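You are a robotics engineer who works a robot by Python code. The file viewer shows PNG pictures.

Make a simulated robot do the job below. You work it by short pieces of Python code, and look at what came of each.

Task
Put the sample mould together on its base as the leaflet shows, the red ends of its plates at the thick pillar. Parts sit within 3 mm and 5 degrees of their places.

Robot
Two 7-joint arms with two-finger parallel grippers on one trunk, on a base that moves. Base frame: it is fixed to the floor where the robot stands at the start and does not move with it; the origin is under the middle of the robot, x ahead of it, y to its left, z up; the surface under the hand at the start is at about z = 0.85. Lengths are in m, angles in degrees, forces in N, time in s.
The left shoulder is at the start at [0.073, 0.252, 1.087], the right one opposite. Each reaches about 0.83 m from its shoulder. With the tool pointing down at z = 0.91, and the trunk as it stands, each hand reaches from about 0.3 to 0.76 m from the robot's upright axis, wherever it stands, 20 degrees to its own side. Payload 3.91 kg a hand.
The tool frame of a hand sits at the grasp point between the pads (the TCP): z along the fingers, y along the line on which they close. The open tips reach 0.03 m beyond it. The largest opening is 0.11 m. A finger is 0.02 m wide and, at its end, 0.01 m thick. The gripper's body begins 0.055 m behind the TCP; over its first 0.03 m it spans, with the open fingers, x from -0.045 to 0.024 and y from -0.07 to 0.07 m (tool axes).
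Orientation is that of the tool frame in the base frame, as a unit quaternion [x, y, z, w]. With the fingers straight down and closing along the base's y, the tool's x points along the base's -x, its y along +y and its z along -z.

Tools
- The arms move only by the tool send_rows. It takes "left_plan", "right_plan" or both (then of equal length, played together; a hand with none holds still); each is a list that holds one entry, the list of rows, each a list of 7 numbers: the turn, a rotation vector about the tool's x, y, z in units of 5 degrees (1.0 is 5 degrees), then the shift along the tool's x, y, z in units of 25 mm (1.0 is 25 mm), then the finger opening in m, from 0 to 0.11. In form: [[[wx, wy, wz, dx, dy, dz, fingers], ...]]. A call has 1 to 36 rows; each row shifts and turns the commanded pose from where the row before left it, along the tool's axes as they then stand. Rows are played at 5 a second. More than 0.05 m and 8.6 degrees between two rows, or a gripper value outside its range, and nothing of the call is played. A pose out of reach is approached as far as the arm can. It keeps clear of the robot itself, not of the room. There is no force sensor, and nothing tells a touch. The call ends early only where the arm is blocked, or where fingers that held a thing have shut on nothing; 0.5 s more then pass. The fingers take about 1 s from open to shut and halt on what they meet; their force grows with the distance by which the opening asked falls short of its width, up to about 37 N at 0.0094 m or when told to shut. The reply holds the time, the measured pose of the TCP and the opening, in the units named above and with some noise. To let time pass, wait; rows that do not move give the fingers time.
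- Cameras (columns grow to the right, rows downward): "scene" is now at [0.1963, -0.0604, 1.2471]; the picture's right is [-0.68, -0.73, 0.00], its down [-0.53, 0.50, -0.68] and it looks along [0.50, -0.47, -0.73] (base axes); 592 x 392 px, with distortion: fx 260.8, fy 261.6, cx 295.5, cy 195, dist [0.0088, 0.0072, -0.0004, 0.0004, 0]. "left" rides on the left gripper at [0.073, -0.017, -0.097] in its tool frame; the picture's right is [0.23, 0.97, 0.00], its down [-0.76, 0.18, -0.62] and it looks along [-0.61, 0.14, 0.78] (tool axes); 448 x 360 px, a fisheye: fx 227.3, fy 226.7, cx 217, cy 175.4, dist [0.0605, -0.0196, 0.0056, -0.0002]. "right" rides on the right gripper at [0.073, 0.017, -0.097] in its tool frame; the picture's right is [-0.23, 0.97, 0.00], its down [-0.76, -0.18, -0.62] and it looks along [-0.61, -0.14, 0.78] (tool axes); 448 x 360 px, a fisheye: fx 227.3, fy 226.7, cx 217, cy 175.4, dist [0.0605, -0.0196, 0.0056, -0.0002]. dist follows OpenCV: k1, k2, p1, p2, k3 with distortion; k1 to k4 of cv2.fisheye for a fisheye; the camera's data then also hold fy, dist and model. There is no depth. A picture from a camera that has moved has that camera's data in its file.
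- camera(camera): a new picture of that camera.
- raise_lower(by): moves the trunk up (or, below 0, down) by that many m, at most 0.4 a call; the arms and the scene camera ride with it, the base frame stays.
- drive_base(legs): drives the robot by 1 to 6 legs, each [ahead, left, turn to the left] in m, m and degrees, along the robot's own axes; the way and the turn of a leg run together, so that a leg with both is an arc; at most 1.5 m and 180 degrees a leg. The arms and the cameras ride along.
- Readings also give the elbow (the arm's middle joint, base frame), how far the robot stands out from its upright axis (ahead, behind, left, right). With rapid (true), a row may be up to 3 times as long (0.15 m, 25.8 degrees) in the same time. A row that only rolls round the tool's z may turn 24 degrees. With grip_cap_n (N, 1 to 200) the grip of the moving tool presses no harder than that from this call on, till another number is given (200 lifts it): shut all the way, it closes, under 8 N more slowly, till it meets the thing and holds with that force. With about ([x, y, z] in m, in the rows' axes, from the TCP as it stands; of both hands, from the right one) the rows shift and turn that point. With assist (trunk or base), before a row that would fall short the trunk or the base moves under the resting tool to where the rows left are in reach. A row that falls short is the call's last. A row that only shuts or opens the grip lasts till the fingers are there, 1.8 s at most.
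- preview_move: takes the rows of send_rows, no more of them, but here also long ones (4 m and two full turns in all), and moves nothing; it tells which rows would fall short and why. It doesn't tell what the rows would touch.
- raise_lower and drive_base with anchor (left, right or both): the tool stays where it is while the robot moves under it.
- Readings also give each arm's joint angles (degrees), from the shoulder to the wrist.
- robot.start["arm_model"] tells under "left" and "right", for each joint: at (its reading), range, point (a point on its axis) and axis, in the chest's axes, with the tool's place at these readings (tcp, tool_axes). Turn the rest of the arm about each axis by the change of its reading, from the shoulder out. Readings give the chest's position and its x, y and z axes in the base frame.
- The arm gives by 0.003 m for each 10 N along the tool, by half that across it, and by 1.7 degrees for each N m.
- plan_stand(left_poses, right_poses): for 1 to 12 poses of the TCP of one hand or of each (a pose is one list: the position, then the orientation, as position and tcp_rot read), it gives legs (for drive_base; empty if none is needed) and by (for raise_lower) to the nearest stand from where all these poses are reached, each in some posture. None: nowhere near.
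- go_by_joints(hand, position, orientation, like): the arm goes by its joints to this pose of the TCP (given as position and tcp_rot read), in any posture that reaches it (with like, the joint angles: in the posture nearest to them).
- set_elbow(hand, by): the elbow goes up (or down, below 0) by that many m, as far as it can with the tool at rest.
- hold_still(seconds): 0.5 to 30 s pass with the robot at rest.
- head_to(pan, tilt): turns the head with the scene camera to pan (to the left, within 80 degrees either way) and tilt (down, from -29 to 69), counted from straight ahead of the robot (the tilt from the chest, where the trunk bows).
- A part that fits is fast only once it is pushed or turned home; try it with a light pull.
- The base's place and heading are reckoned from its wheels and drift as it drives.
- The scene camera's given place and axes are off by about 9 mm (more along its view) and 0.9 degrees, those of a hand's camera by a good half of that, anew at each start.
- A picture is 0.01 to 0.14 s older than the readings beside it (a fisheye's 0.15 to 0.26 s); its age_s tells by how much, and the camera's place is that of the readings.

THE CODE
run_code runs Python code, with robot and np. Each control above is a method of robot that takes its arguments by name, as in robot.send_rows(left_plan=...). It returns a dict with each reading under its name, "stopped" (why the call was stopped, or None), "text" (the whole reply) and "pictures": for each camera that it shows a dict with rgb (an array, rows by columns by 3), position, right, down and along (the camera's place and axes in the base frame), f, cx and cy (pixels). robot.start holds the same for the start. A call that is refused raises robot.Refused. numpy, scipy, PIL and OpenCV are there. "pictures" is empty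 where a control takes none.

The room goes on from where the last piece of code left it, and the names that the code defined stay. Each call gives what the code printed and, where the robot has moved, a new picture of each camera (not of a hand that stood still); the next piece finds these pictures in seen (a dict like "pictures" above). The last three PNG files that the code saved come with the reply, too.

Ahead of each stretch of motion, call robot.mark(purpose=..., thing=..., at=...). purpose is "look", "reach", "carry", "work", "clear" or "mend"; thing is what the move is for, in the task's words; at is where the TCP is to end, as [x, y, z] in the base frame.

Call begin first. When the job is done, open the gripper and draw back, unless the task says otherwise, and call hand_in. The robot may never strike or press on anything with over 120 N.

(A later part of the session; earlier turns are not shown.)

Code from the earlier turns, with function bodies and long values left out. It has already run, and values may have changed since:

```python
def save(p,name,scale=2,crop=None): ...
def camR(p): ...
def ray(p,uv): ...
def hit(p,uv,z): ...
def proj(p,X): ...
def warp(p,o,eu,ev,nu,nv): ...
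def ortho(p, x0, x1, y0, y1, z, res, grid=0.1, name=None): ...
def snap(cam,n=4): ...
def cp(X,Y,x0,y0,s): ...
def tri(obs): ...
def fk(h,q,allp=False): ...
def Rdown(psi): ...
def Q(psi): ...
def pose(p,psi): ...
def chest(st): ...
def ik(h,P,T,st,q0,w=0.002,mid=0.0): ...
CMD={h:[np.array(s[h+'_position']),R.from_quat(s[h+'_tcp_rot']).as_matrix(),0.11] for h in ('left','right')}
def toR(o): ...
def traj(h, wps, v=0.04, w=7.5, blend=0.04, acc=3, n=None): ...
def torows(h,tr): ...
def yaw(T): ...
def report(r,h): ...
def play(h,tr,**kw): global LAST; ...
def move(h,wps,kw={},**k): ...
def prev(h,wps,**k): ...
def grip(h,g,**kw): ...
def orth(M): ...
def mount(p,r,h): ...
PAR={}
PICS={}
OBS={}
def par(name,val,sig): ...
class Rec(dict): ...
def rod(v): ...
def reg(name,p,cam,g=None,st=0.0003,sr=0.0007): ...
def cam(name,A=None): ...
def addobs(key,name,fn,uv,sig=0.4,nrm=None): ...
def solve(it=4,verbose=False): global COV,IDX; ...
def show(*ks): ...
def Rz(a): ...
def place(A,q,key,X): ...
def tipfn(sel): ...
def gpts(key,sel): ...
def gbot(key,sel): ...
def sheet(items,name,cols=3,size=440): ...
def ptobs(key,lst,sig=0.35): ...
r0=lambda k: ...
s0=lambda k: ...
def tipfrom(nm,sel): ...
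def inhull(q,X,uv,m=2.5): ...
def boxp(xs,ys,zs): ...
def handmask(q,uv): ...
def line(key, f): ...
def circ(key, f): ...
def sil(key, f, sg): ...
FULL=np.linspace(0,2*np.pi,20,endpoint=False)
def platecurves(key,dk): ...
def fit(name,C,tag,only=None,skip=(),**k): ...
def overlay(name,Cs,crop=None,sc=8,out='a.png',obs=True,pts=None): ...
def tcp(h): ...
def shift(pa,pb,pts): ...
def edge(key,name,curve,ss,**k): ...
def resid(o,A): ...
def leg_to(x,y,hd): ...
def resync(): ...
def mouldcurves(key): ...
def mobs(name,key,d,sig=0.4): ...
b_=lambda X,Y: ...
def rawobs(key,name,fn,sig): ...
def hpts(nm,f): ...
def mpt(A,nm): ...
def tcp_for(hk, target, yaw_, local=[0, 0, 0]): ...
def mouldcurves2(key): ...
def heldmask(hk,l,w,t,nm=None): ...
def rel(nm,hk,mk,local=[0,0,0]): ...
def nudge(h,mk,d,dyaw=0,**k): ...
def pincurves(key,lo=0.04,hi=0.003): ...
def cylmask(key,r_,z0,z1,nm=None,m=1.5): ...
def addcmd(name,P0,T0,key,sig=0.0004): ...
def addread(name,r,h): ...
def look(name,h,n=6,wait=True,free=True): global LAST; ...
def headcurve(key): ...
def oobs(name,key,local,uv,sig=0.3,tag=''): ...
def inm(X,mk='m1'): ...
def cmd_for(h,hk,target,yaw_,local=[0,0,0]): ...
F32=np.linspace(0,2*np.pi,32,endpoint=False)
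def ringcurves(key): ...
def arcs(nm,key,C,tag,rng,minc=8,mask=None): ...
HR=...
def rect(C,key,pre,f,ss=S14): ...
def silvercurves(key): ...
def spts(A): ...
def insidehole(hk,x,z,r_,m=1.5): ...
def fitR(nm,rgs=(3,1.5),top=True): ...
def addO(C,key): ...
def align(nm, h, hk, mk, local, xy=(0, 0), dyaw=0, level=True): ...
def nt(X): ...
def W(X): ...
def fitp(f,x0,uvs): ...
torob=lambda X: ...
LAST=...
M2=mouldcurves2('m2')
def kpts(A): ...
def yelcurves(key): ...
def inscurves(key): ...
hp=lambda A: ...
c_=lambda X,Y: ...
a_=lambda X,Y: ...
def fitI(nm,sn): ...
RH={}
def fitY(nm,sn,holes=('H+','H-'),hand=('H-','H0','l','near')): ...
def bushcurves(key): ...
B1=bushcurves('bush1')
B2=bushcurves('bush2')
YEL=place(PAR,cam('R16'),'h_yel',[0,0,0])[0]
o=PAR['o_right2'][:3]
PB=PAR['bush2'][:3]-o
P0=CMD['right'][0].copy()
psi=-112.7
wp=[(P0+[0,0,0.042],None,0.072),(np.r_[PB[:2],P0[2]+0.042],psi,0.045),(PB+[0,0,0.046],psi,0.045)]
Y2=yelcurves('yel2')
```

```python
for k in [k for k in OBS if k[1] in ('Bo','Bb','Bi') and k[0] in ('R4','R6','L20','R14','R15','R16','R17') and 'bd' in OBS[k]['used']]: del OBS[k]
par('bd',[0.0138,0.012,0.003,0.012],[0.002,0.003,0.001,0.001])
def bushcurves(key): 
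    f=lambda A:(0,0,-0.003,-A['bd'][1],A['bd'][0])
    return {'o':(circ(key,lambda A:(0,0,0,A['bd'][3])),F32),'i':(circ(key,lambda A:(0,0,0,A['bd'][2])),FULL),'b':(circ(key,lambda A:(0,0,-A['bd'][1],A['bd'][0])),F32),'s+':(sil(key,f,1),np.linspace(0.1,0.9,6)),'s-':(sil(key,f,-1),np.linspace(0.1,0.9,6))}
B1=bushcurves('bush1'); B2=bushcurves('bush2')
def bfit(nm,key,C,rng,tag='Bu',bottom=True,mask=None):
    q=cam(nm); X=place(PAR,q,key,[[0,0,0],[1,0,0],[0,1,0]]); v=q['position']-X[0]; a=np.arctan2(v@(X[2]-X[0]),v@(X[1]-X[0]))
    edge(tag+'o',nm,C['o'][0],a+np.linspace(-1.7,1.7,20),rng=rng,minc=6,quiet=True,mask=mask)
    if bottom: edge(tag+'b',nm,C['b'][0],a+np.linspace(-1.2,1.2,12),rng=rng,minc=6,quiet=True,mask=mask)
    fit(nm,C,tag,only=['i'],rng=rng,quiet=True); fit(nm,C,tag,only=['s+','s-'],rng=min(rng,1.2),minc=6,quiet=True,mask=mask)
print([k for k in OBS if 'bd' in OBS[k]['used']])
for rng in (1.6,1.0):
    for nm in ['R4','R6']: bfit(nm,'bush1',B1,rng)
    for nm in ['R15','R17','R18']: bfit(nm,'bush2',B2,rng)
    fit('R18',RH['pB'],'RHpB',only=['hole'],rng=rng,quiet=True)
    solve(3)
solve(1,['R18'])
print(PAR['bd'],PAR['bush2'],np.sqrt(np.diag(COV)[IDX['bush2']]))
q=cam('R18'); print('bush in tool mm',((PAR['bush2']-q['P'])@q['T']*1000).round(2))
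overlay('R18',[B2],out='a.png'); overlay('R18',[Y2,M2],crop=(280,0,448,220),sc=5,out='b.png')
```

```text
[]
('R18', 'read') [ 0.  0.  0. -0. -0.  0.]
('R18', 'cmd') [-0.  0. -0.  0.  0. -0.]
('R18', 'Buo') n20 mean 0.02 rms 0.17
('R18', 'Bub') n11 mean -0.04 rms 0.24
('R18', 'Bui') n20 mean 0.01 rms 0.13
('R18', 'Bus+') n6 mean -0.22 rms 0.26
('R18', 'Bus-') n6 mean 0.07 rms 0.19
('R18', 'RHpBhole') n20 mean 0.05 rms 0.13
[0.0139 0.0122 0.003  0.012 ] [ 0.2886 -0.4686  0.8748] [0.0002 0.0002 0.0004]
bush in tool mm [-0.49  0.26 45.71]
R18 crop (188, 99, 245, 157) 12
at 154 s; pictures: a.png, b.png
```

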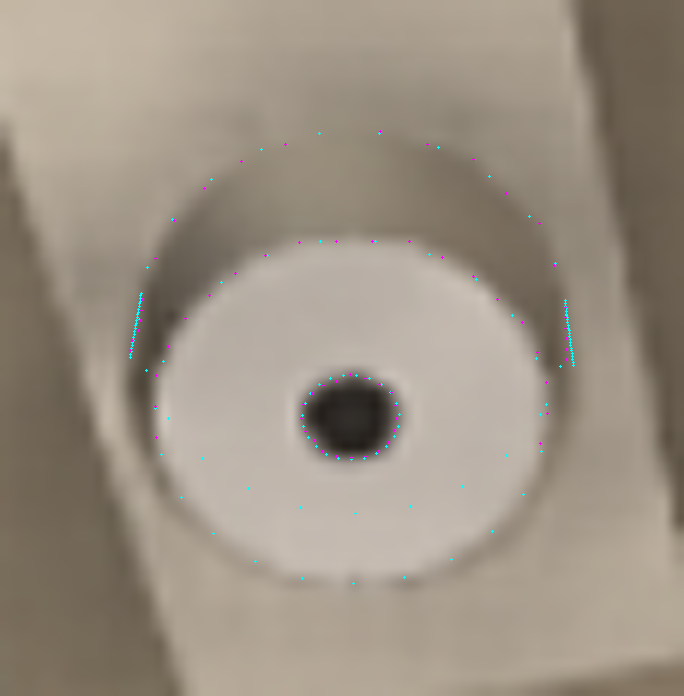

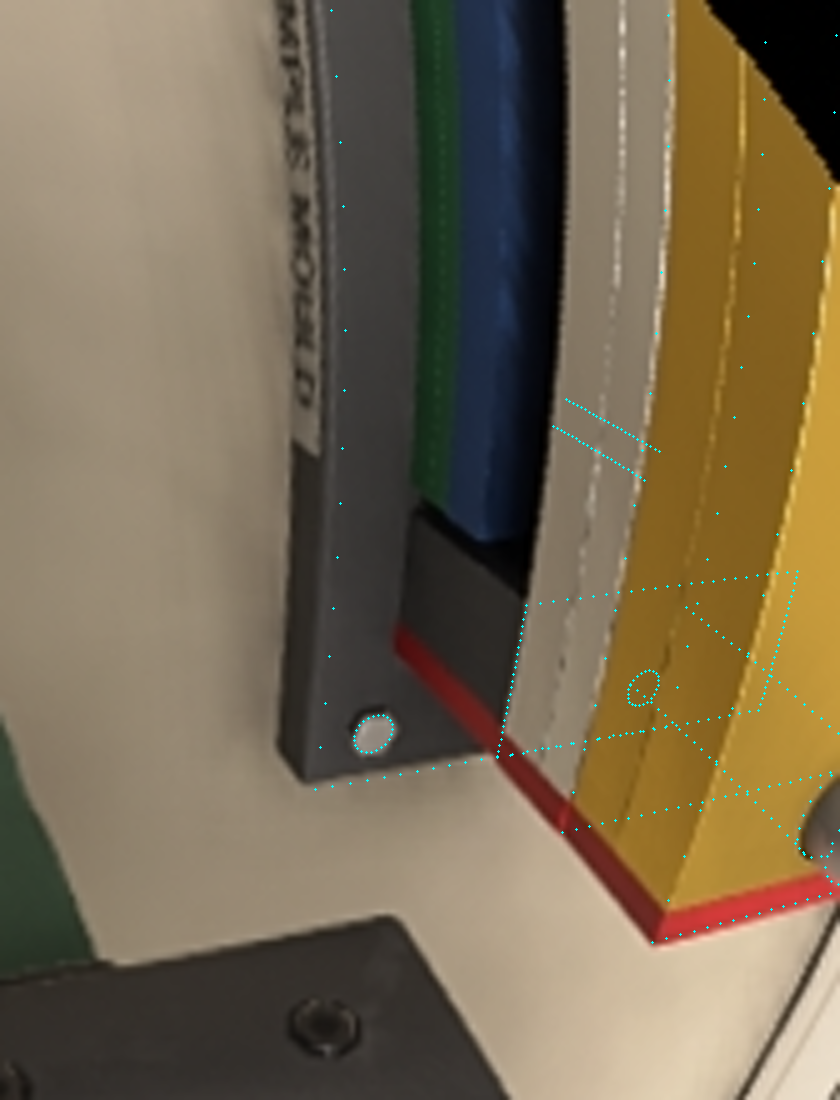

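```python
d=(PAR['bush2']-q['P'])-q['T']@np.array([0,0,0.0228])
tg=CMD['right'][0]+d
robot.mark(purpose='reach',thing='sprue bush',at=[float(x) for x in tg])
move('right',[(tg,None,0.04)],v=0.012)
grip('right',0.016)
look('R19','right',free=False)
par('h_bush',[0,0,-0.0228,0,0,0],[0.002,0.001,0.002,1e-4,0.02,0.01])
HB=bushcurves('h_bush')
for rng in (2.5,1.2):
    bfit('R19','h_bush',HB,rng,tag='HB'); fit('R19',RH['pB'],'RHpB',only=['hole'],rng=rng,quiet=True); solve(3)
solve(1,['R19']); print(PAR['h_bush'],place(PAR,cam('R19'),'h_bush',[0,0,0]),PAR['bush2'])
overlay('R19',[HB],out='a.png')
```

```text
right t 155.4 stop None pos [0.2885, -0.4701, 0.897] err mm [ 0.9 -1.6 -1.7] rot err [ 0.03  0.16 -0.14] psi -112.8 grip 0.0411
   q [129.4, 16.3, -96.7, 134.0, -86.7, 81.2, 32.8] elbow [0.3118, -0.776, 1.1308] base [0.0243, -0.356, -17.1] chest [0.0778, -0.37, 1.0971]
right t 155.9 stop None pos [0.2887, -0.4701, 0.8968] err mm [ 1.1 -1.6 -1.9] rot err [ 0.03  0.16 -0.14] psi -112.8 grip 0.0266
   q [129.4, 16.3, -96.7, 134.0, -86.7, 81.2, 32.8] elbow [0.3118, -0.776, 1.1308] base [0.0243, -0.356, -17.1] chest [0.0779, -0.37, 1.097]
R19 read [ 0.2887 -0.47    0.8968] minus cmd [ 1.1 -1.5 -1.9] grip 0.0266
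('R19', 'read') [-0.  0.  0. -0. -0.  0.]
('R19', 'cmd') [-0. -0. -0.  0.  0. -0.]
('R19', 'HBo') n10 mean -0.05 rms 0.20
('R19', 'HBb') n7 mean 0.10 rms 0.18
('R19', 'HBi') n20 mean 0.02 rms 0.16
('R19', 'RHpBhole') n20 mean 0.01 rms 0.11
[-0.0015  0.     -0.0225  0.      0.0038  0.0031] [[ 0.289  -0.4684  0.8748]] [ 0.2887 -0.4686  0.8748]
R19 crop (184, 110, 246, 172) 12
at 156 s; pictures: scene, right, a.png
```

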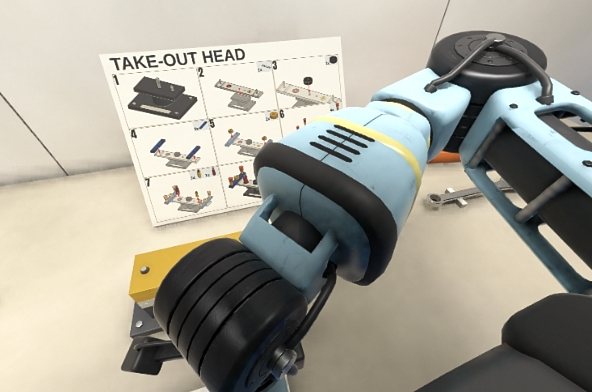

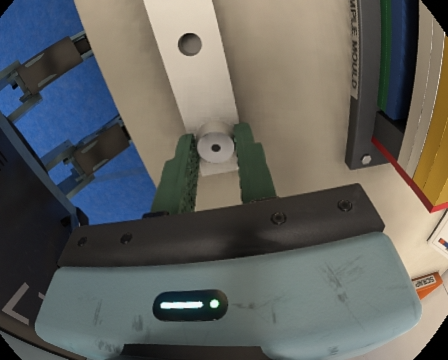

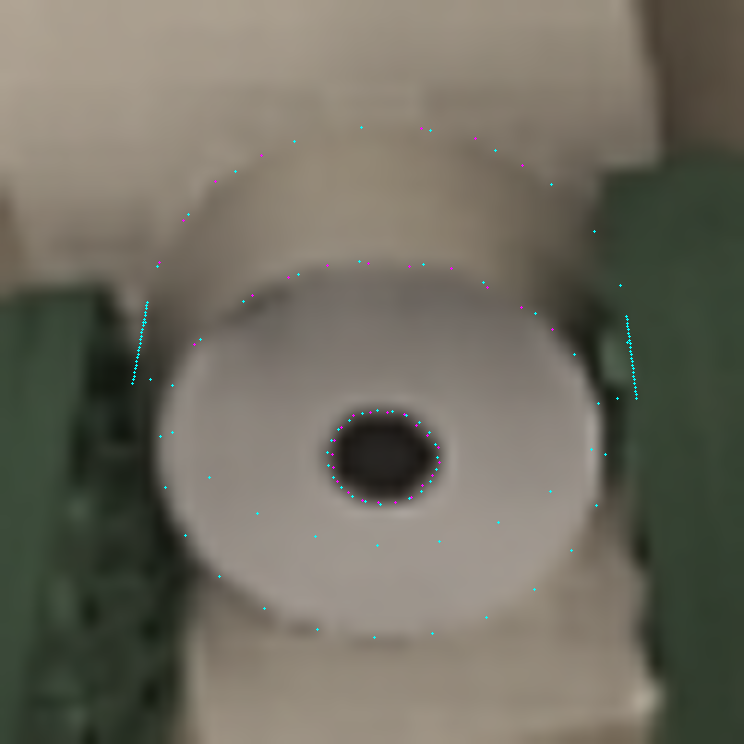

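```python
H0=place(PAR,None,'yel2',[0,0,0])[0]
tg,ps=cmd_for('right','h_bush',H0+[0,0,0.0122+0.0165+0.005],np.radians(psi))
P1=CMD['right'][0]+[0,0,0.022]
robot.mark(purpose='carry',thing='sprue bush',at=[float(x) for x in tg-[0,0,0.0215]])
t1=traj('right',[(P1,None,None)],v=0.008)
# one flowing run: slow out of the rack, then on to the mould
P00=CMD['right'][0].copy()
t1=[(P00+[0,0,z],CMD['right'][1],CMD['right'][2]) for z in (0.002,0.006,0.012,0.02)]
keep=list(CMD['right']); CMD['right']=list(t1[-1])
u=(tg-P00)*[1,1,0]
t2=traj('right',[(P00+[0,0,0.05],None,None),(np.r_[(P00+0.3*u)[:2],tg[2]+0.014],None,None),(tg+[0,0,0.014],ps,None),(tg,ps,None)],v=0.033)
CMD['right']=keep
for p in t1+t2: print(p[0].round(3),round(p[0][:2]@np.array([0.9245,-0.381]),3))
t=robot.preview_move(right_plan=[torows('right',t1+t2)])['text']; print(t)
if t.startswith('every'):
    play('right',t1+t2)
    look('R20','right'); look('S36','scene',wait=False)
    overlay('R20',[HB,{k:Y2[k] for k in ['H0','H+','H-']}],crop=(150,10,290,200),sc=6,out='a.png'); save(PICS['S36'],'b.png',6,(100,190,300,345))
```

```text
[ 0.288 -0.469  0.901] 0.444
[ 0.288 -0.469  0.905] 0.444
[ 0.288 -0.469  0.911] 0.444
[ 0.288 -0.469  0.919] 0.444
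[ 0.288 -0.469  0.928] 0.444
[ 0.29  -0.469  0.947] 0.446
[ 0.305 -0.47   0.971] 0.461
[ 0.324 -0.471  0.992] 0.479
[ 0.347 -0.472  1.005] 0.5
[ 0.374 -0.473  1.009] 0.526
[ 0.403 -0.475  1.009] 0.553
[ 0.432 -0.477  1.009] 0.581
[ 0.446 -0.477  1.004] 0.595
[ 0.447 -0.477  0.995] 0.595
every row is in reach
right t 159.6 stop None pos [0.4494, -0.4793, 0.9927] err mm [ 2.8 -1.8 -2.2] rot err [ 0.03  0.16 -0.18] psi -112.8 grip 0.0266
   q [134.3, 13.1, -89.1, 99.2, -76.1, 91.9, 2.2] elbow [0.3127, -0.757, 1.1699] base [0.0242, -0.356, -17.1] chest [0.0779, -0.37, 1.0972]
R20 read [ 0.4492 -0.4791  0.9929] minus cmd [ 2.6 -1.6 -2. ] grip 0.0266
at 160 s; pictures: scene, right, a.png, b.png
```

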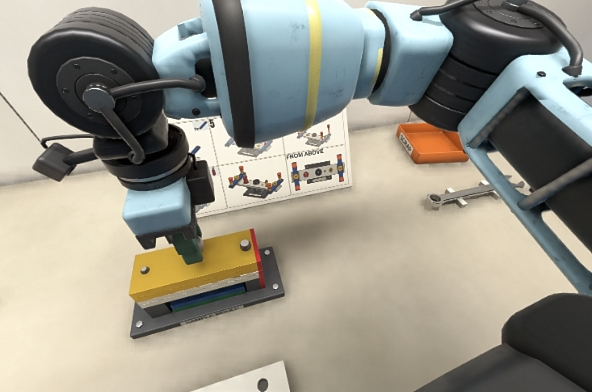

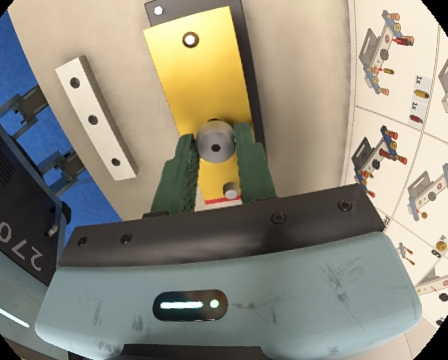

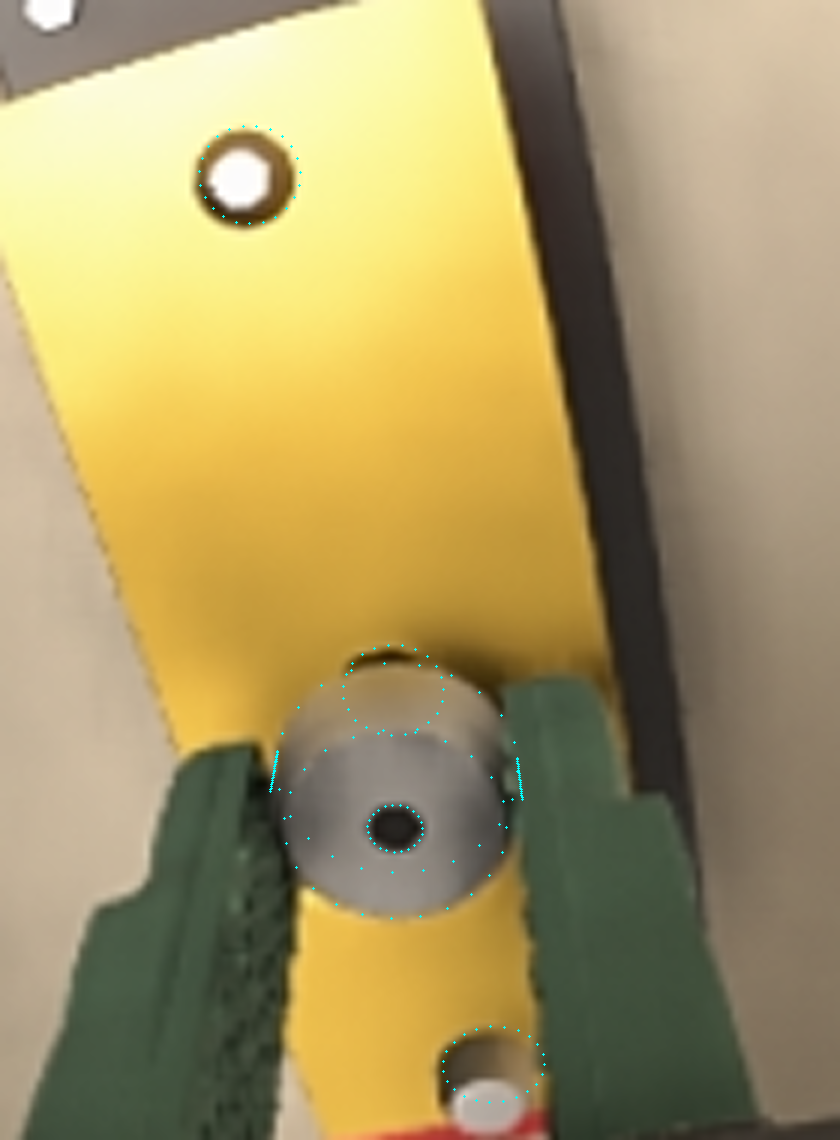

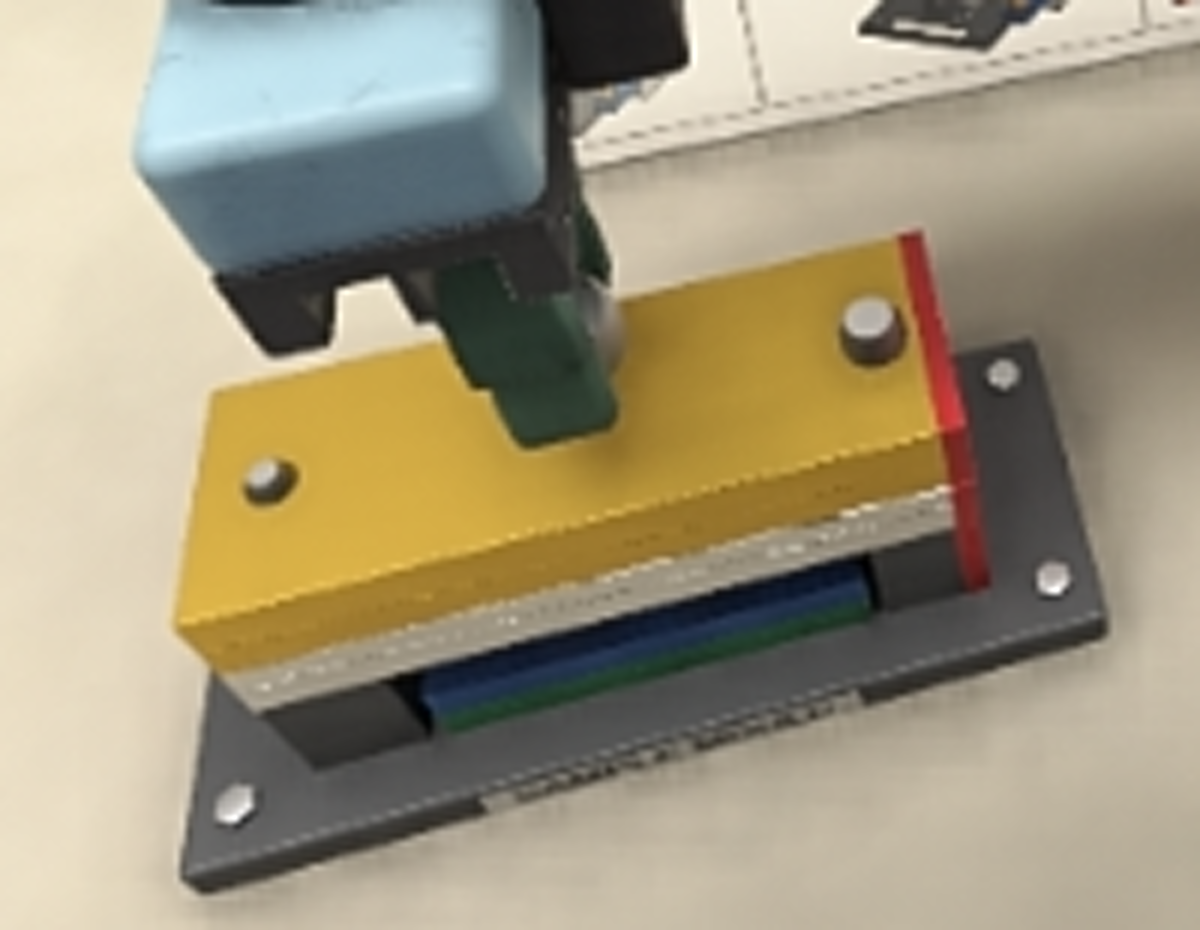

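```python
bm=cylmask('h_bush',0.0145,0,-0.0125)
def yfit(nm,rng,mask):
    fit(nm,Y2,'Y',only=['H-','l','r','near','far'],rng=rng,quiet=True,mask=mask)
    edge('YH0',nm,Y2['H0'][0],np.linspace(0,2*np.pi,48),rng=rng,quiet=True,mask=mask)
    edge('YH+',nm,Y2['H+'][0],np.pi+np.linspace(-1.6,1.6,14),rng=rng,quiet=True,mask=mask)
for rng in (2.2,1.2):
    bfit('R20','h_bush',HB,rng,tag='HB'); yfit('R20',rng,bm)
    fit('R20',M2,'M',only=['s-r','T+'],rng=rng,quiet=True)
    for k in ('pA','pB'): fit('R20',RH[k],'RH'+k,only=['hole'],rng=rng,quiet=True)
    solve(3)
solve(1,['R20']); print(PAR['h_bush'],inm(PAR['yel2'][:3],'m2'))
rel('R20','h_bush','yel2',[0,0,-0.026])
overlay('R20',[HB,{k:Y2[k] for k in ['H0','H+','H-','l','r']}],crop=(150,10,290,200),sc=6,out='a.png')
q=cam('R20'); print(hit(q,[[115,162]],0.8626))
save(PICS['R20'],'b.png',10,(80,105,150,190))
```

```text
('R20', 'read') [-0.  0.  0. -0. -0.  0.]
('R20', 'cmd') [ 0. -0. -0. -0.  0. -0.]
('R20', 'HBo') n11 mean 0.08 rms 0.49
('R20', 'HBb') n9 mean -0.01 rms 0.14
('R20', 'HBi') n20 mean 0.01 rms 0.17
('R20', 'Yl') n8 mean -0.03 rms 0.23
('R20', 'Ynear') n14 mean -0.06 rms 0.15
('R20', 'Yr') n7 mean -0.14 rms 0.54
('R20', 'YH-') n20 mean 0.01 rms 0.10
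('R20', 'YH+') n10 mean -0.01 rms 0.23
('R20', 'Ms-r') n20 mean -0.08 rms 0.29
('R20', 'RHpAhole') n20 mean -0.05 rms 0.13
('R20', 'RHpBhole') n20 mean -0.05 rms 0.13
[-0.0015  0.0001 -0.0224 -0.     -0.0009  0.0032] [ 0.21 -0.04 76.22]
R20 h_bush in yel2 mm [-0.04  1.44  7.21] yaw -0.09 pitch -0.07 roll -0.08 | fit-read mm [-0.22  0.39  0.34] fit-campose [0.85 1.07 0.09]
[ 0.2879 -0.4685  0.8626]
at 160 s; pictures: a.png, b.png
```

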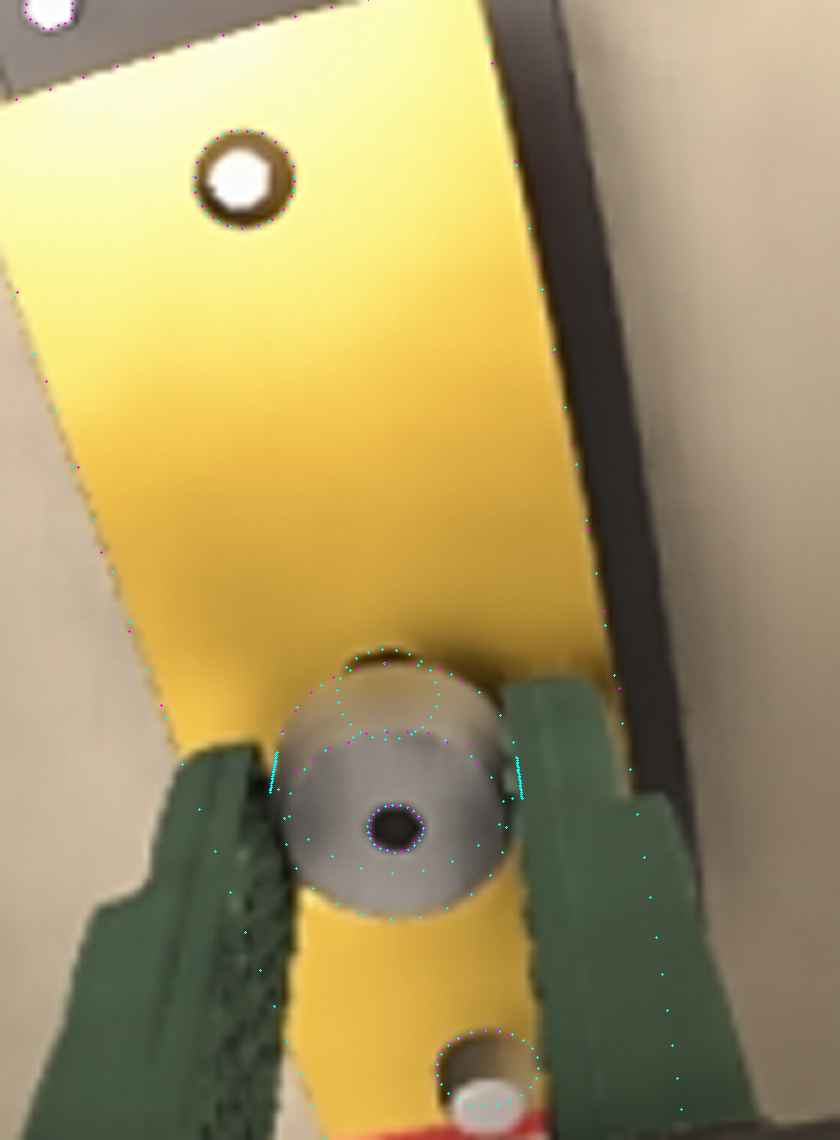

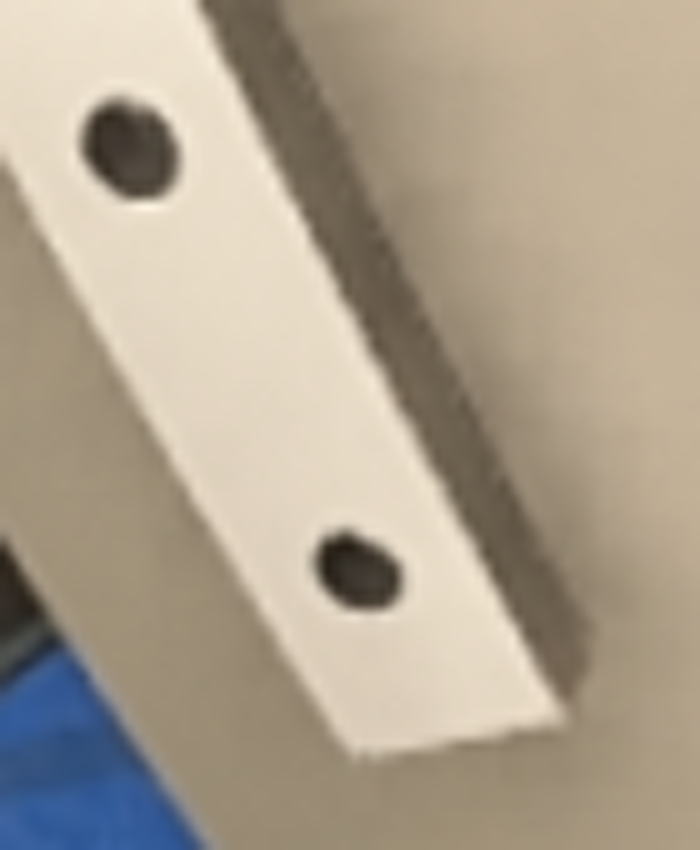

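```python
nudge('right','m2',[0,-0.0011,-0.0035],v=0.004)
look('R21','right')
def bmeas(nm):
    for rng in (2.2,1.2):
        bfit(nm,'h_bush',HB,rng,tag='HB'); yfit(nm,rng,bm)
        fit(nm,M2,'M',only=['s-r'],rng=rng,quiet=True)
        for k in ('pA','pB'): fit(nm,RH[k],'RH'+k,only=['hole'],rng=rng,quiet=True)
        solve(3)
    solve(1,[nm]); print(PAR['h_bush'],inm(PAR['yel2'][:3],'m2'))
    return rel(nm,'h_bush','yel2',[0,0,-0.0122])[0]
e=bmeas('R21')
```

```text
right t 160.9 stop None pos [0.448, -0.479, 0.9904] err mm [ 2.4 -2.  -1. ] rot err [ 0.03  0.16 -0.18] psi -112.8 grip 0.0266
   q [134.1, 13.2, -89.2, 99.7, -76.3, 91.7, 2.6] elbow [0.3146, -0.757, 1.1667] base [0.0243, -0.356, -17.1] chest [0.0779, -0.37, 1.0972]
R21 read [ 0.4482 -0.4789  0.99  ] minus cmd [ 2.6 -1.9 -1.4] grip 0.0266
('R21', 'read') [-0.  0.  0. -0. -0.  0.]
('R21', 'cmd') [ 0. -0.  0.  0.  0. -0.]
('R21', 'HBo') n11 mean 0.31 rms 0.78
('R21', 'HBb') n9 mean 0.11 rms 0.45
('R21', 'HBi') n20 mean 0.01 rms 0.16
('R21', 'Yl') n8 mean 0.08 rms 0.26
('R21', 'Ynear') n14 mean -0.09 rms 0.15
('R21', 'Yr') n8 mean 0.02 rms 0.46
('R21', 'YH-') n20 mean -0.01 rms 0.11
('R21', 'YH+') n8 mean 0.02 rms 0.21
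('R21', 'Ms-r') n20 mean -0.07 rms 0.27
('R21', 'RHpAhole') n20 mean -0.06 rms 0.14
('R21', 'RHpBhole') n20 mean -0.08 rms 0.15
[-0.0017  0.0001 -0.0221  0.     -0.0036 -0.0002] [ 0.31 -0.04 76.23]
R21 h_bush in yel2 mm [ 0.08 -0.17 18.31] yaw 0.01 pitch 0.10 roll -0.26 | fit-read mm [-0.86  0.51  0.23] fit-campose [ 0.58  0.46 -0.09]
at 161 s; pictures: scene, right
```

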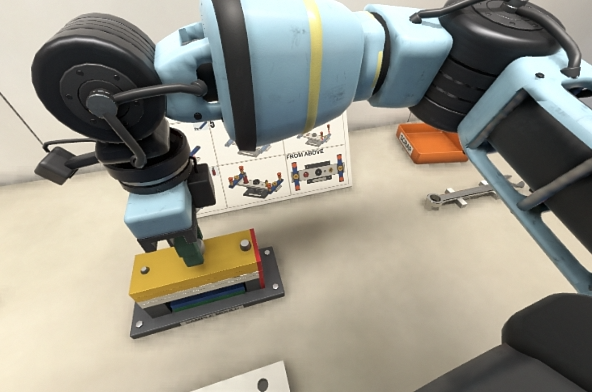

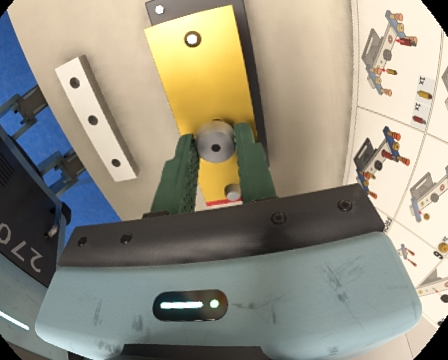

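```python
nudge('right','m2',[0,0,-0.011],v=0.004)
look('R22','right',free=False); e=bmeas('R22')
if e[2]<0.0085 and abs(np.sqrt(np.mean((resid(OBS[('R22','HBi')],PAR)*0.5)**2)))<0.4:
    nudge('right','m2',[0,0,-e[2]-0.001],v=0.003)
    look('R23','right',free=False); e=bmeas('R23')
    overlay('R23',[HB,{k:Y2[k] for k in ['H0','H+','H-','l','r']}],crop=(150,10,290,200),sc=6,out='a.png')
```

```text
right t 162.6 stop None pos [0.4481, -0.4786, 0.9788] err mm [ 2.5 -1.6 -1.6] rot err [-0.13  0.19 -0.18] psi -112.8 grip 0.0266
   q [133.0, 13.1, -90.0, 100.2, -77.5, 90.8, 2.9] elbow [0.3154, -0.7575, 1.1595] base [0.0242, -0.356, -17.1] chest [0.0779, -0.3699, 1.0972]
R22 read [ 0.4481 -0.4785  0.9789] minus cmd [ 2.5 -1.5 -1.5] grip 0.0266
('R22', 'read') [-0.  0. -0. -0. -0.  0.]
('R22', 'cmd') [ 0.  0. -0.  0.  0. -0.]
('R22', 'HBo') n11 mean 0.03 rms 0.55
('R22', 'HBb') n9 mean -0.15 rms 0.48
('R22', 'HBi') n20 mean 0.01 rms 0.16
('R22', 'Yl') n7 mean 0.01 rms 0.12
('R22', 'Ynear') n14 mean -0.06 rms 0.16
('R22', 'Yr') n6 mean -0.06 rms 0.49
('R22', 'YH-') n20 mean 0.05 rms 0.13
('R22', 'Ms-r') n20 mean -0.11 rms 0.25
('R22', 'RHpAhole') n20 mean -0.03 rms 0.14
('R22', 'RHpBhole') n20 mean 0.01 rms 0.13
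[-0.0016  0.0001 -0.0223 -0.     -0.0087 -0.0017] [ 0.37 -0.04 76.22]
R22 h_bush in yel2 mm [-0.65 -0.32  6.32] yaw 0.01 pitch 0.18 roll -0.54 | fit-read mm [-0.52  0.82 -0.47] fit-campose [1.32 0.56 0.21]
right t 164.4 stop None pos [0.4477, -0.478, 0.9722] err mm [ 2.1 -1.  -0.9] rot err [-0.13  0.19 -0.18] psi -112.8 grip 0.0266
   q [132.6, 13.1, -90.4, 100.4, -78.1, 90.3, 3.1] elbow [0.3174, -0.7571, 1.1539] base [0.0243, -0.356, -17.1] chest [0.0782, -0.3706, 1.0985]
R23 read [ 0.4477 -0.478   0.9722] minus cmd [ 2.1 -1.  -0.9] grip 0.0266
('R23', 'read') [-0.  0.  0. -0. -0.  0.]
('R23', 'cmd') [ 0.  0.  0.  0.  0. -0.]
('R23', 'HBo') n11 mean 0.02 rms 0.32
('R23', 'HBb') n9 mean 0.02 rms 0.17
('R23', 'HBi') n20 mean 0.01 rms 0.16
('R23', 'Yl') n7 mean -0.03 rms 0.10
('R23', 'Ynear') n14 mean -0.06 rms 0.13
('R23', 'Yr') n6 mean 0.01 rms 0.47
('R23', 'YH-') n20 mean 0.05 rms 0.12
('R23', 'Ms-r') n20 mean -0.10 rms 0.22
('R23', 'RHpAhole') n20 mean -0.05 rms 0.10
('R23', 'RHpBhole') n20 mean -0.01 rms 0.10
[-0.0016  0.0001 -0.0223 -0.     -0.0088 -0.0024] [ 0.38 -0.06 76.2 ]
R23 h_bush in yel2 mm [-0.71 -0.34  0.84] yaw 0.00 pitch 0.22 roll -0.60 | fit-read mm [-0.13  0.35  0.69] fit-campose [ 0.43 -0.25 -0.45]
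at 165 s; pictures: scene, right, a.png
```

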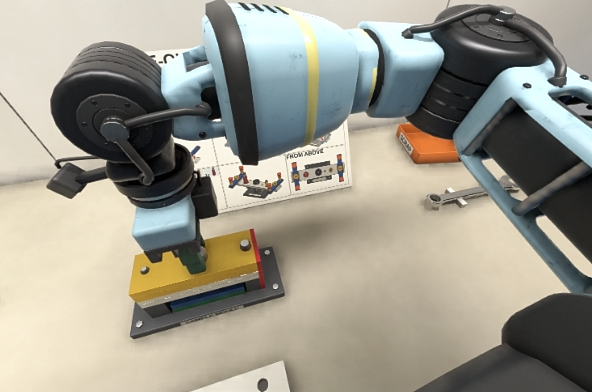

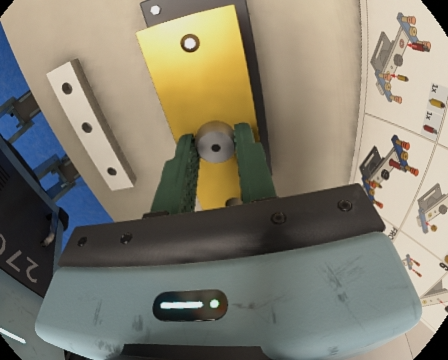

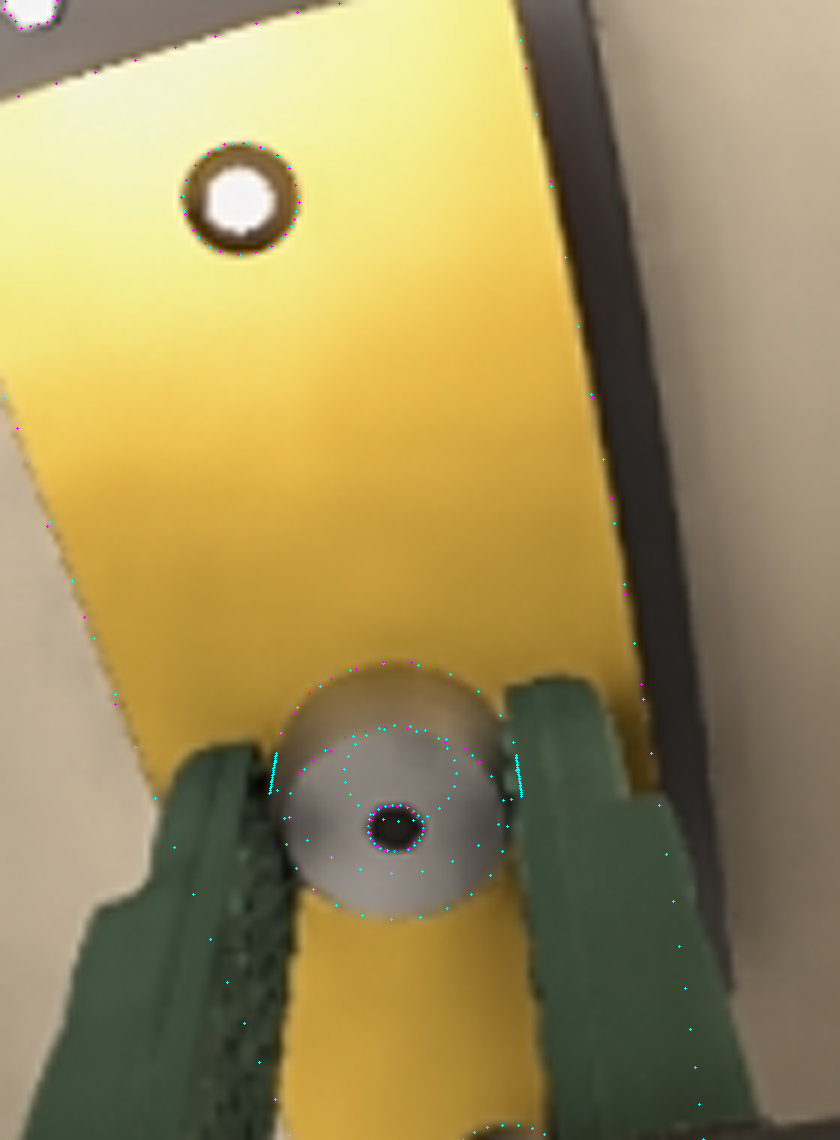

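```python
robot.mark(purpose='work',thing='sprue bush',at=[float(x) for x in CMD['right'][0]-[0,0,0.002]])
nudge('right','m2',[0,0,-0.002],v=0.002)
look('R24','right',free=False); OBS.pop(('R24','cmd')); e=bmeas('R24')
look('S37','scene',wait=False); save(PICS['S37'],'b.png',6,(100,190,300,345))
```

```text
right t 165.7 stop None pos [0.4476, -0.4782, 0.9722] err mm [ 2.  -1.2  1.1] rot err [ 0.    0.   -0.18] psi -112.8 grip 0.0266
   q [132.5, 13.3, -90.3, 100.6, -78.2, 90.2, 3.1] elbow [0.3151, -0.7567, 1.152] base [0.0243, -0.356, -17.1] chest [0.0782, -0.3703, 1.0985]
R24 read [ 0.4476 -0.4782  0.9722] minus cmd [ 2.  -1.2  1.1] grip 0.0266
('R24', 'read') [-0.  0.  0. -0.  0.  0.]
('R24', 'HBo') n11 mean -0.06 rms 0.36
('R24', 'HBb') n9 mean 0.01 rms 0.18
('R24', 'HBi') n20 mean 0.01 rms 0.15
('R24', 'Yl') n7 mean -0.11 rms 0.16
('R24', 'Ynear') n14 mean -0.04 rms 0.10
('R24', 'Yr') n6 mean -0.04 rms 0.50
('R24', 'YH-') n20 mean 0.03 rms 0.13
('R24', 'Ms-r') n20 mean -0.08 rms 0.21
('R24', 'RHpAhole') n20 mean -0.05 rms 0.11
('R24', 'RHpBhole') n20 mean -0.05 rms 0.13
[-0.0016  0.0001 -0.0223 -0.     -0.0089 -0.0023] [ 0.39 -0.08 76.18]
R24 h_bush in yel2 mm [-0.53 -0.4   0.7 ] yaw -0.09 pitch 0.16 roll -0.62 | fit-read mm [-0.15  0.39  0.53] fit-campose [-0.5  -1.    0.07]
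at 166 s; pictures: scene, b.png
```

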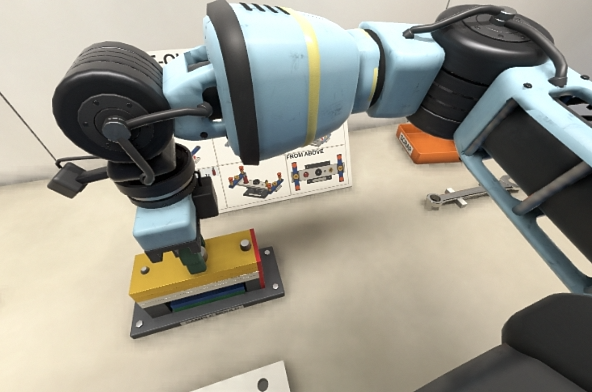

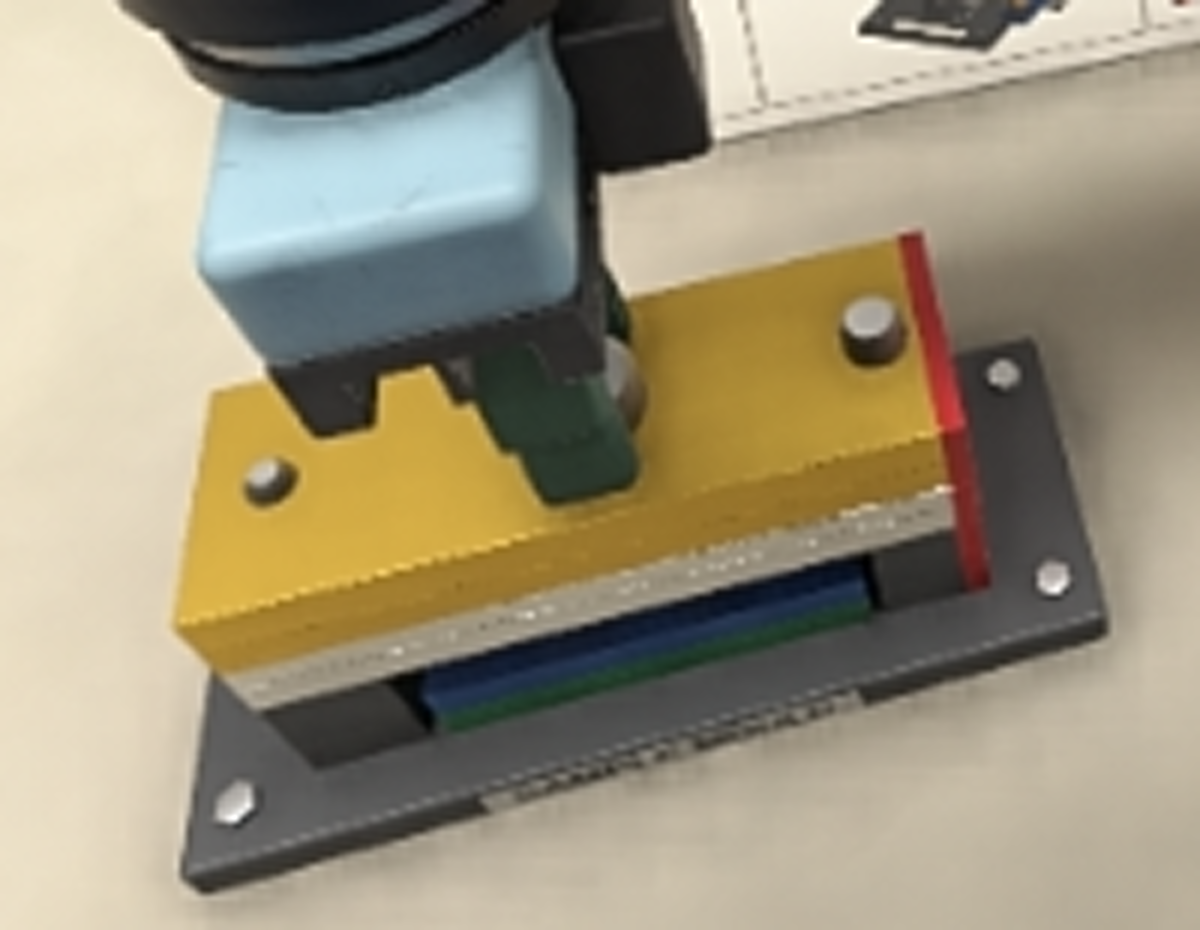

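```python
BU=place(PAR,cam('R24'),'h_bush',[0,0,0])[0]
P0=CMD['right'][0].copy(); PK=np.array([0.35,-0.72,1.03])
wp=[(np.r_[P0[:2],1.02],None,0.05),(PK,None,0.05)]
if prev('right',wp,v=0.038):
    robot.mark(purpose='clear',thing='sprue bush',at=[float(x) for x in PK])
    play('right',[(P0+[0,0,0.0025],CMD['right'][1],0.026),(P0+[0,0,0.0025],CMD['right'][1],0.05)])
    move('right',wp,v=0.038)
    look('S38','scene'); save(PICS['S38'],'b.png',6,(100,190,300,345))
    par('bush3',BU,[0.001,0.001,0.0007]); B3=bushcurves('bush3')
    overlay('S38',[B3],out='a.png')
```

```text
11 every row is in reach
right t 166.9 stop None pos [0.4467, -0.4787, 0.9733] err mm [ 1.1 -1.7 -0.3] rot err [ 0.1   0.06 -0.34] psi -113.0 grip 0.0499
   q [132.5, 13.4, -90.3, 100.8, -78.2, 90.2, 3.2] elbow [0.3171, -0.759, 1.1559] base [0.0242, -0.356, -17.1] chest [0.0782, -0.3704, 1.0984]
right t 169.5 stop None pos [0.3484, -0.7203, 1.0305] err mm [-1.6 -0.3  0.5] rot err [ 0.1   0.06 -0.18] psi -112.8 grip 0.0499
   q [136.8, 57.3, -84.2, 120.5, -72.2, 102.0, -18.6] elbow [0.1336, -0.925, 1.147] base [0.0243, -0.356, -17.1] chest [0.0782, -0.3705, 1.0983]
S38 crop (174, 235, 216, 276) 12
at 170 s; pictures: scene, right, b.png, a.png
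```

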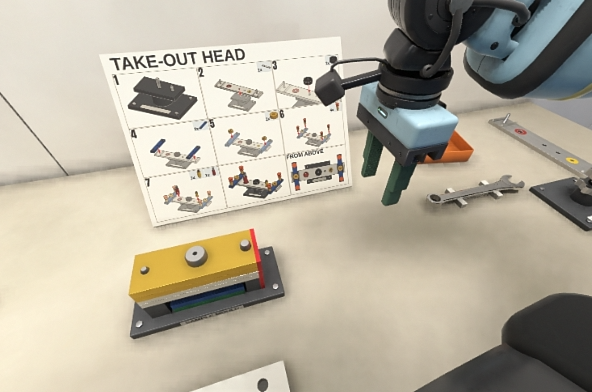

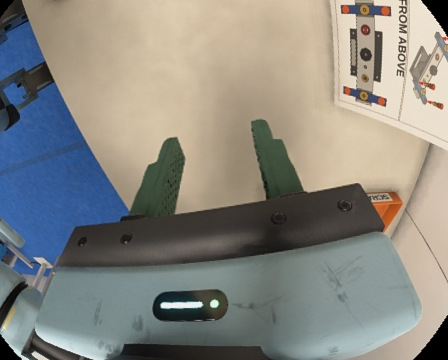

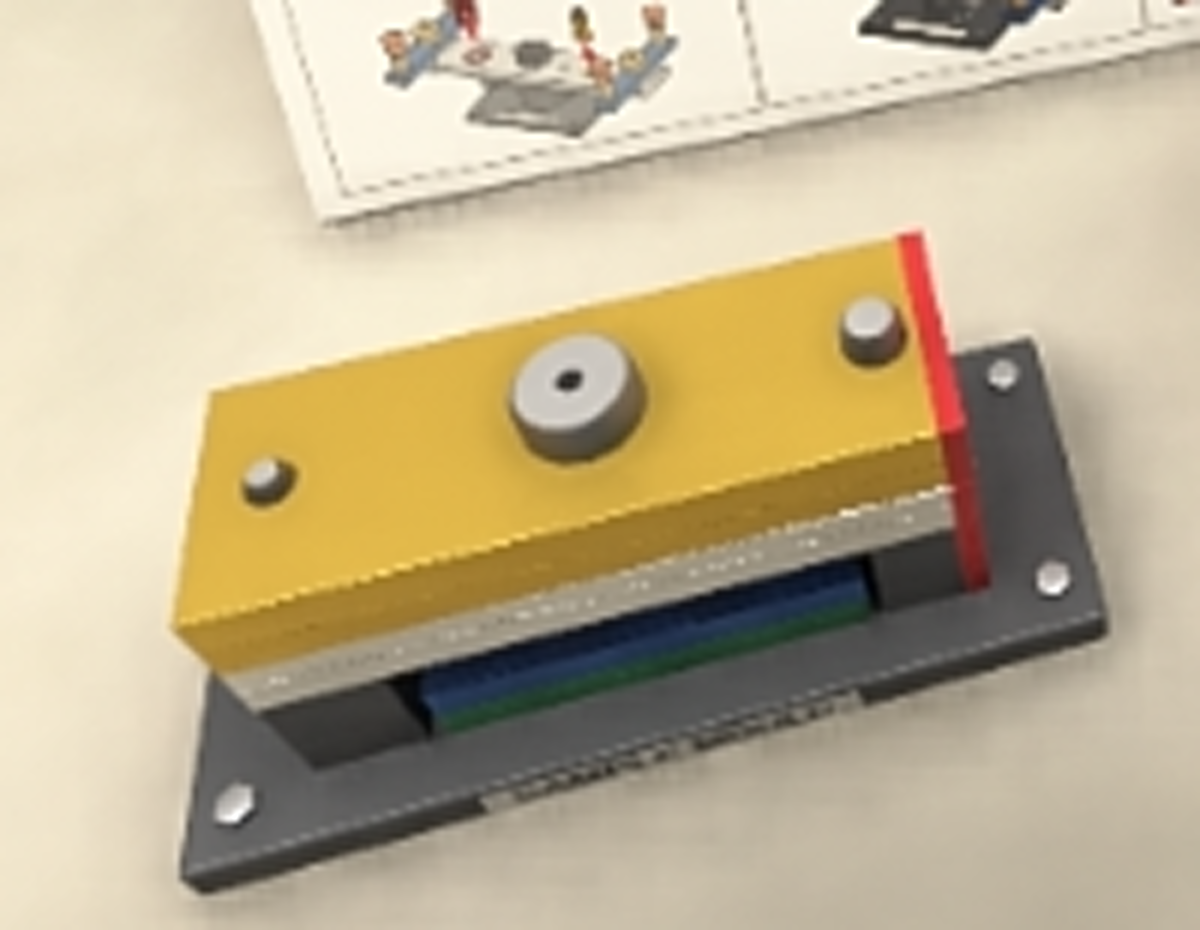

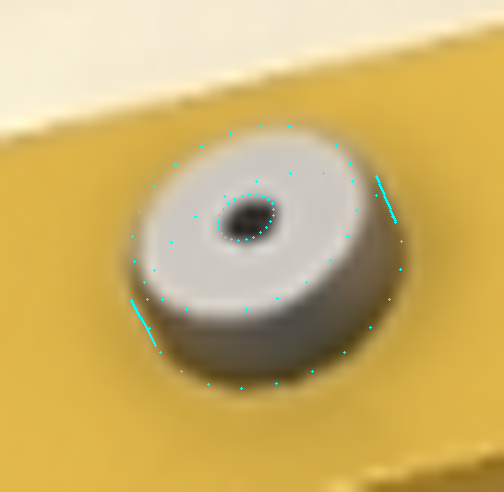

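```python
for rng in (2,1.2):
    fit('S38',M2,'M',only=['s-r','s+r','s+l','T+','T-'],rng=rng,quiet=True); bfit('S38','bush3',B3,rng); fit('S38',Y2,'Y',only=['l','r','near','far'],rng=rng,quiet=True); solve(3)
solve(1,['S38']); print('bush3',inm(PAR['bush3'],'yel2'))
look('L23','left',wait=False)
overlay('L23',[HR],crop=(0,0,448,360),sc=2,out='a.png')
for ps_ in (-23,-40,-55):
    tg,ps=cmd_for('left','h_ring',PAR['bush3']+[0,0,0.016+0.012],np.radians(ps_))
    print(ps_,tg); prev('left',[(np.r_[tg[:2],1.03],ps,None),(tg,ps,None)],v=0.038)
print({k:LAST[k] for k in LAST if 'left' in k})
```

```text
('S38', 'Ms+l') n20 mean 0.02 rms 0.12
('S38', 'Ms+r') n20 mean 0.03 rms 0.10
('S38', 'Ms-r') n20 mean -0.03 rms 0.12
('S38', 'MT-') n20 mean -0.03 rms 0.08
('S38', 'MT+') n20 mean -0.13 rms 0.17
('S38', 'Buo') n20 mean -0.03 rms 0.12
('S38', 'Bub') n12 mean -0.03 rms 0.11
('S38', 'Bui') n20 mean -0.04 rms 0.09
('S38', 'Bus+') n6 mean -0.05 rms 0.08
('S38', 'Bus-') n6 mean 0.21 rms 0.55
('S38', 'Yfar') n14 mean 0.03 rms 0.14
('S38', 'Yl') n14 mean 0.03 rms 0.12
('S38', 'Ynear') n14 mean 0.05 rms 0.11
('S38', 'Yr') n14 mean 0.09 rms 0.18
bush3 [-0.27 -0.56 12.53]
L23 read [0.5019 0.0706 1.0305] minus cmd [0. 0. 0.] grip 0.0528
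-23 [ 0.4484 -0.4769  1.    ]
18 every row is in reach
-40 [ 0.4483 -0.477   1.    ]
18 every row is in reach
-55 [ 0.4482 -0.4772  1.    ]
18 every row is in reach
{'left_position': [0.5019, 0.0706, 1.0305], 'left_tcp_rot': [-0.067, 0.998, -0.001, -0.001], 'left_grip_width': 0.0528, 'left_joint angles': [119.8, 98.4, -65.1, 110.4, 99.0, -112.5, 38.6], 'left_elbow': [0.2431, 0.1881, 1.0995], 'trunk travel left (down, up)': [-0.351, 0.164]}
at 170 s; pictures: scene, a.png
```

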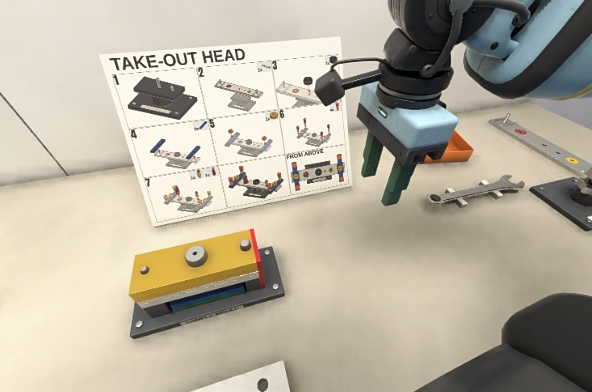

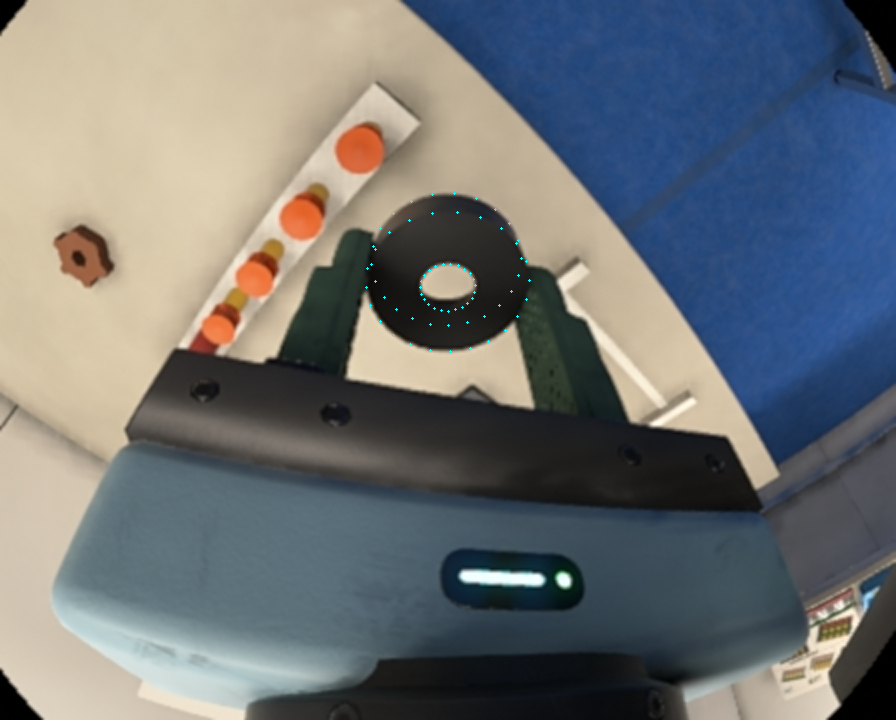

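```python
tg,ps=cmd_for('left','h_ring',PAR['bush3']+[0,0,0.016+0.010],np.radians(-40))
robot.mark(purpose='carry',thing='locating ring',at=[float(x) for x in tg-[0,0,0.0225]])
move('left',[(np.r_[tg[:2],1.025],ps,None),(tg,ps,None)],v=0.038)
look('L24','left'); look('S39','scene',wait=False)
overlay('L24',[HR,{k:Y2[k] for k in ['H+','H-','l','r','near','far']},{k:M2[k] for k in ['s-r','s+r']},{'o':B3['o'],'i':B3['i']}],crop=(80,30,380,240),sc=4,out='a.png'); save(PICS['S39'],'b.png',6,(100,190,300,345))
```

```text
left t 174.0 stop None pos [0.4501, -0.4778, 0.9969] err mm [ 1.8 -0.8 -1.1] rot err [ 0.11 -0.04  0.08] psi -40.0 grip 0.0528
   q [130.3, 15.0, -83.4, 100.8, 100.8, -97.1, 64.1] elbow [0.495, -0.173, 1.1458] base [0.0243, -0.356, -17.1] chest [0.0783, -0.3706, 1.0981]
L24 read [ 0.45   -0.4776  0.9973] minus cmd [ 1.7 -0.6 -0.7] grip 0.0528
at 175 s; pictures: scene, left, a.png, b.png
```

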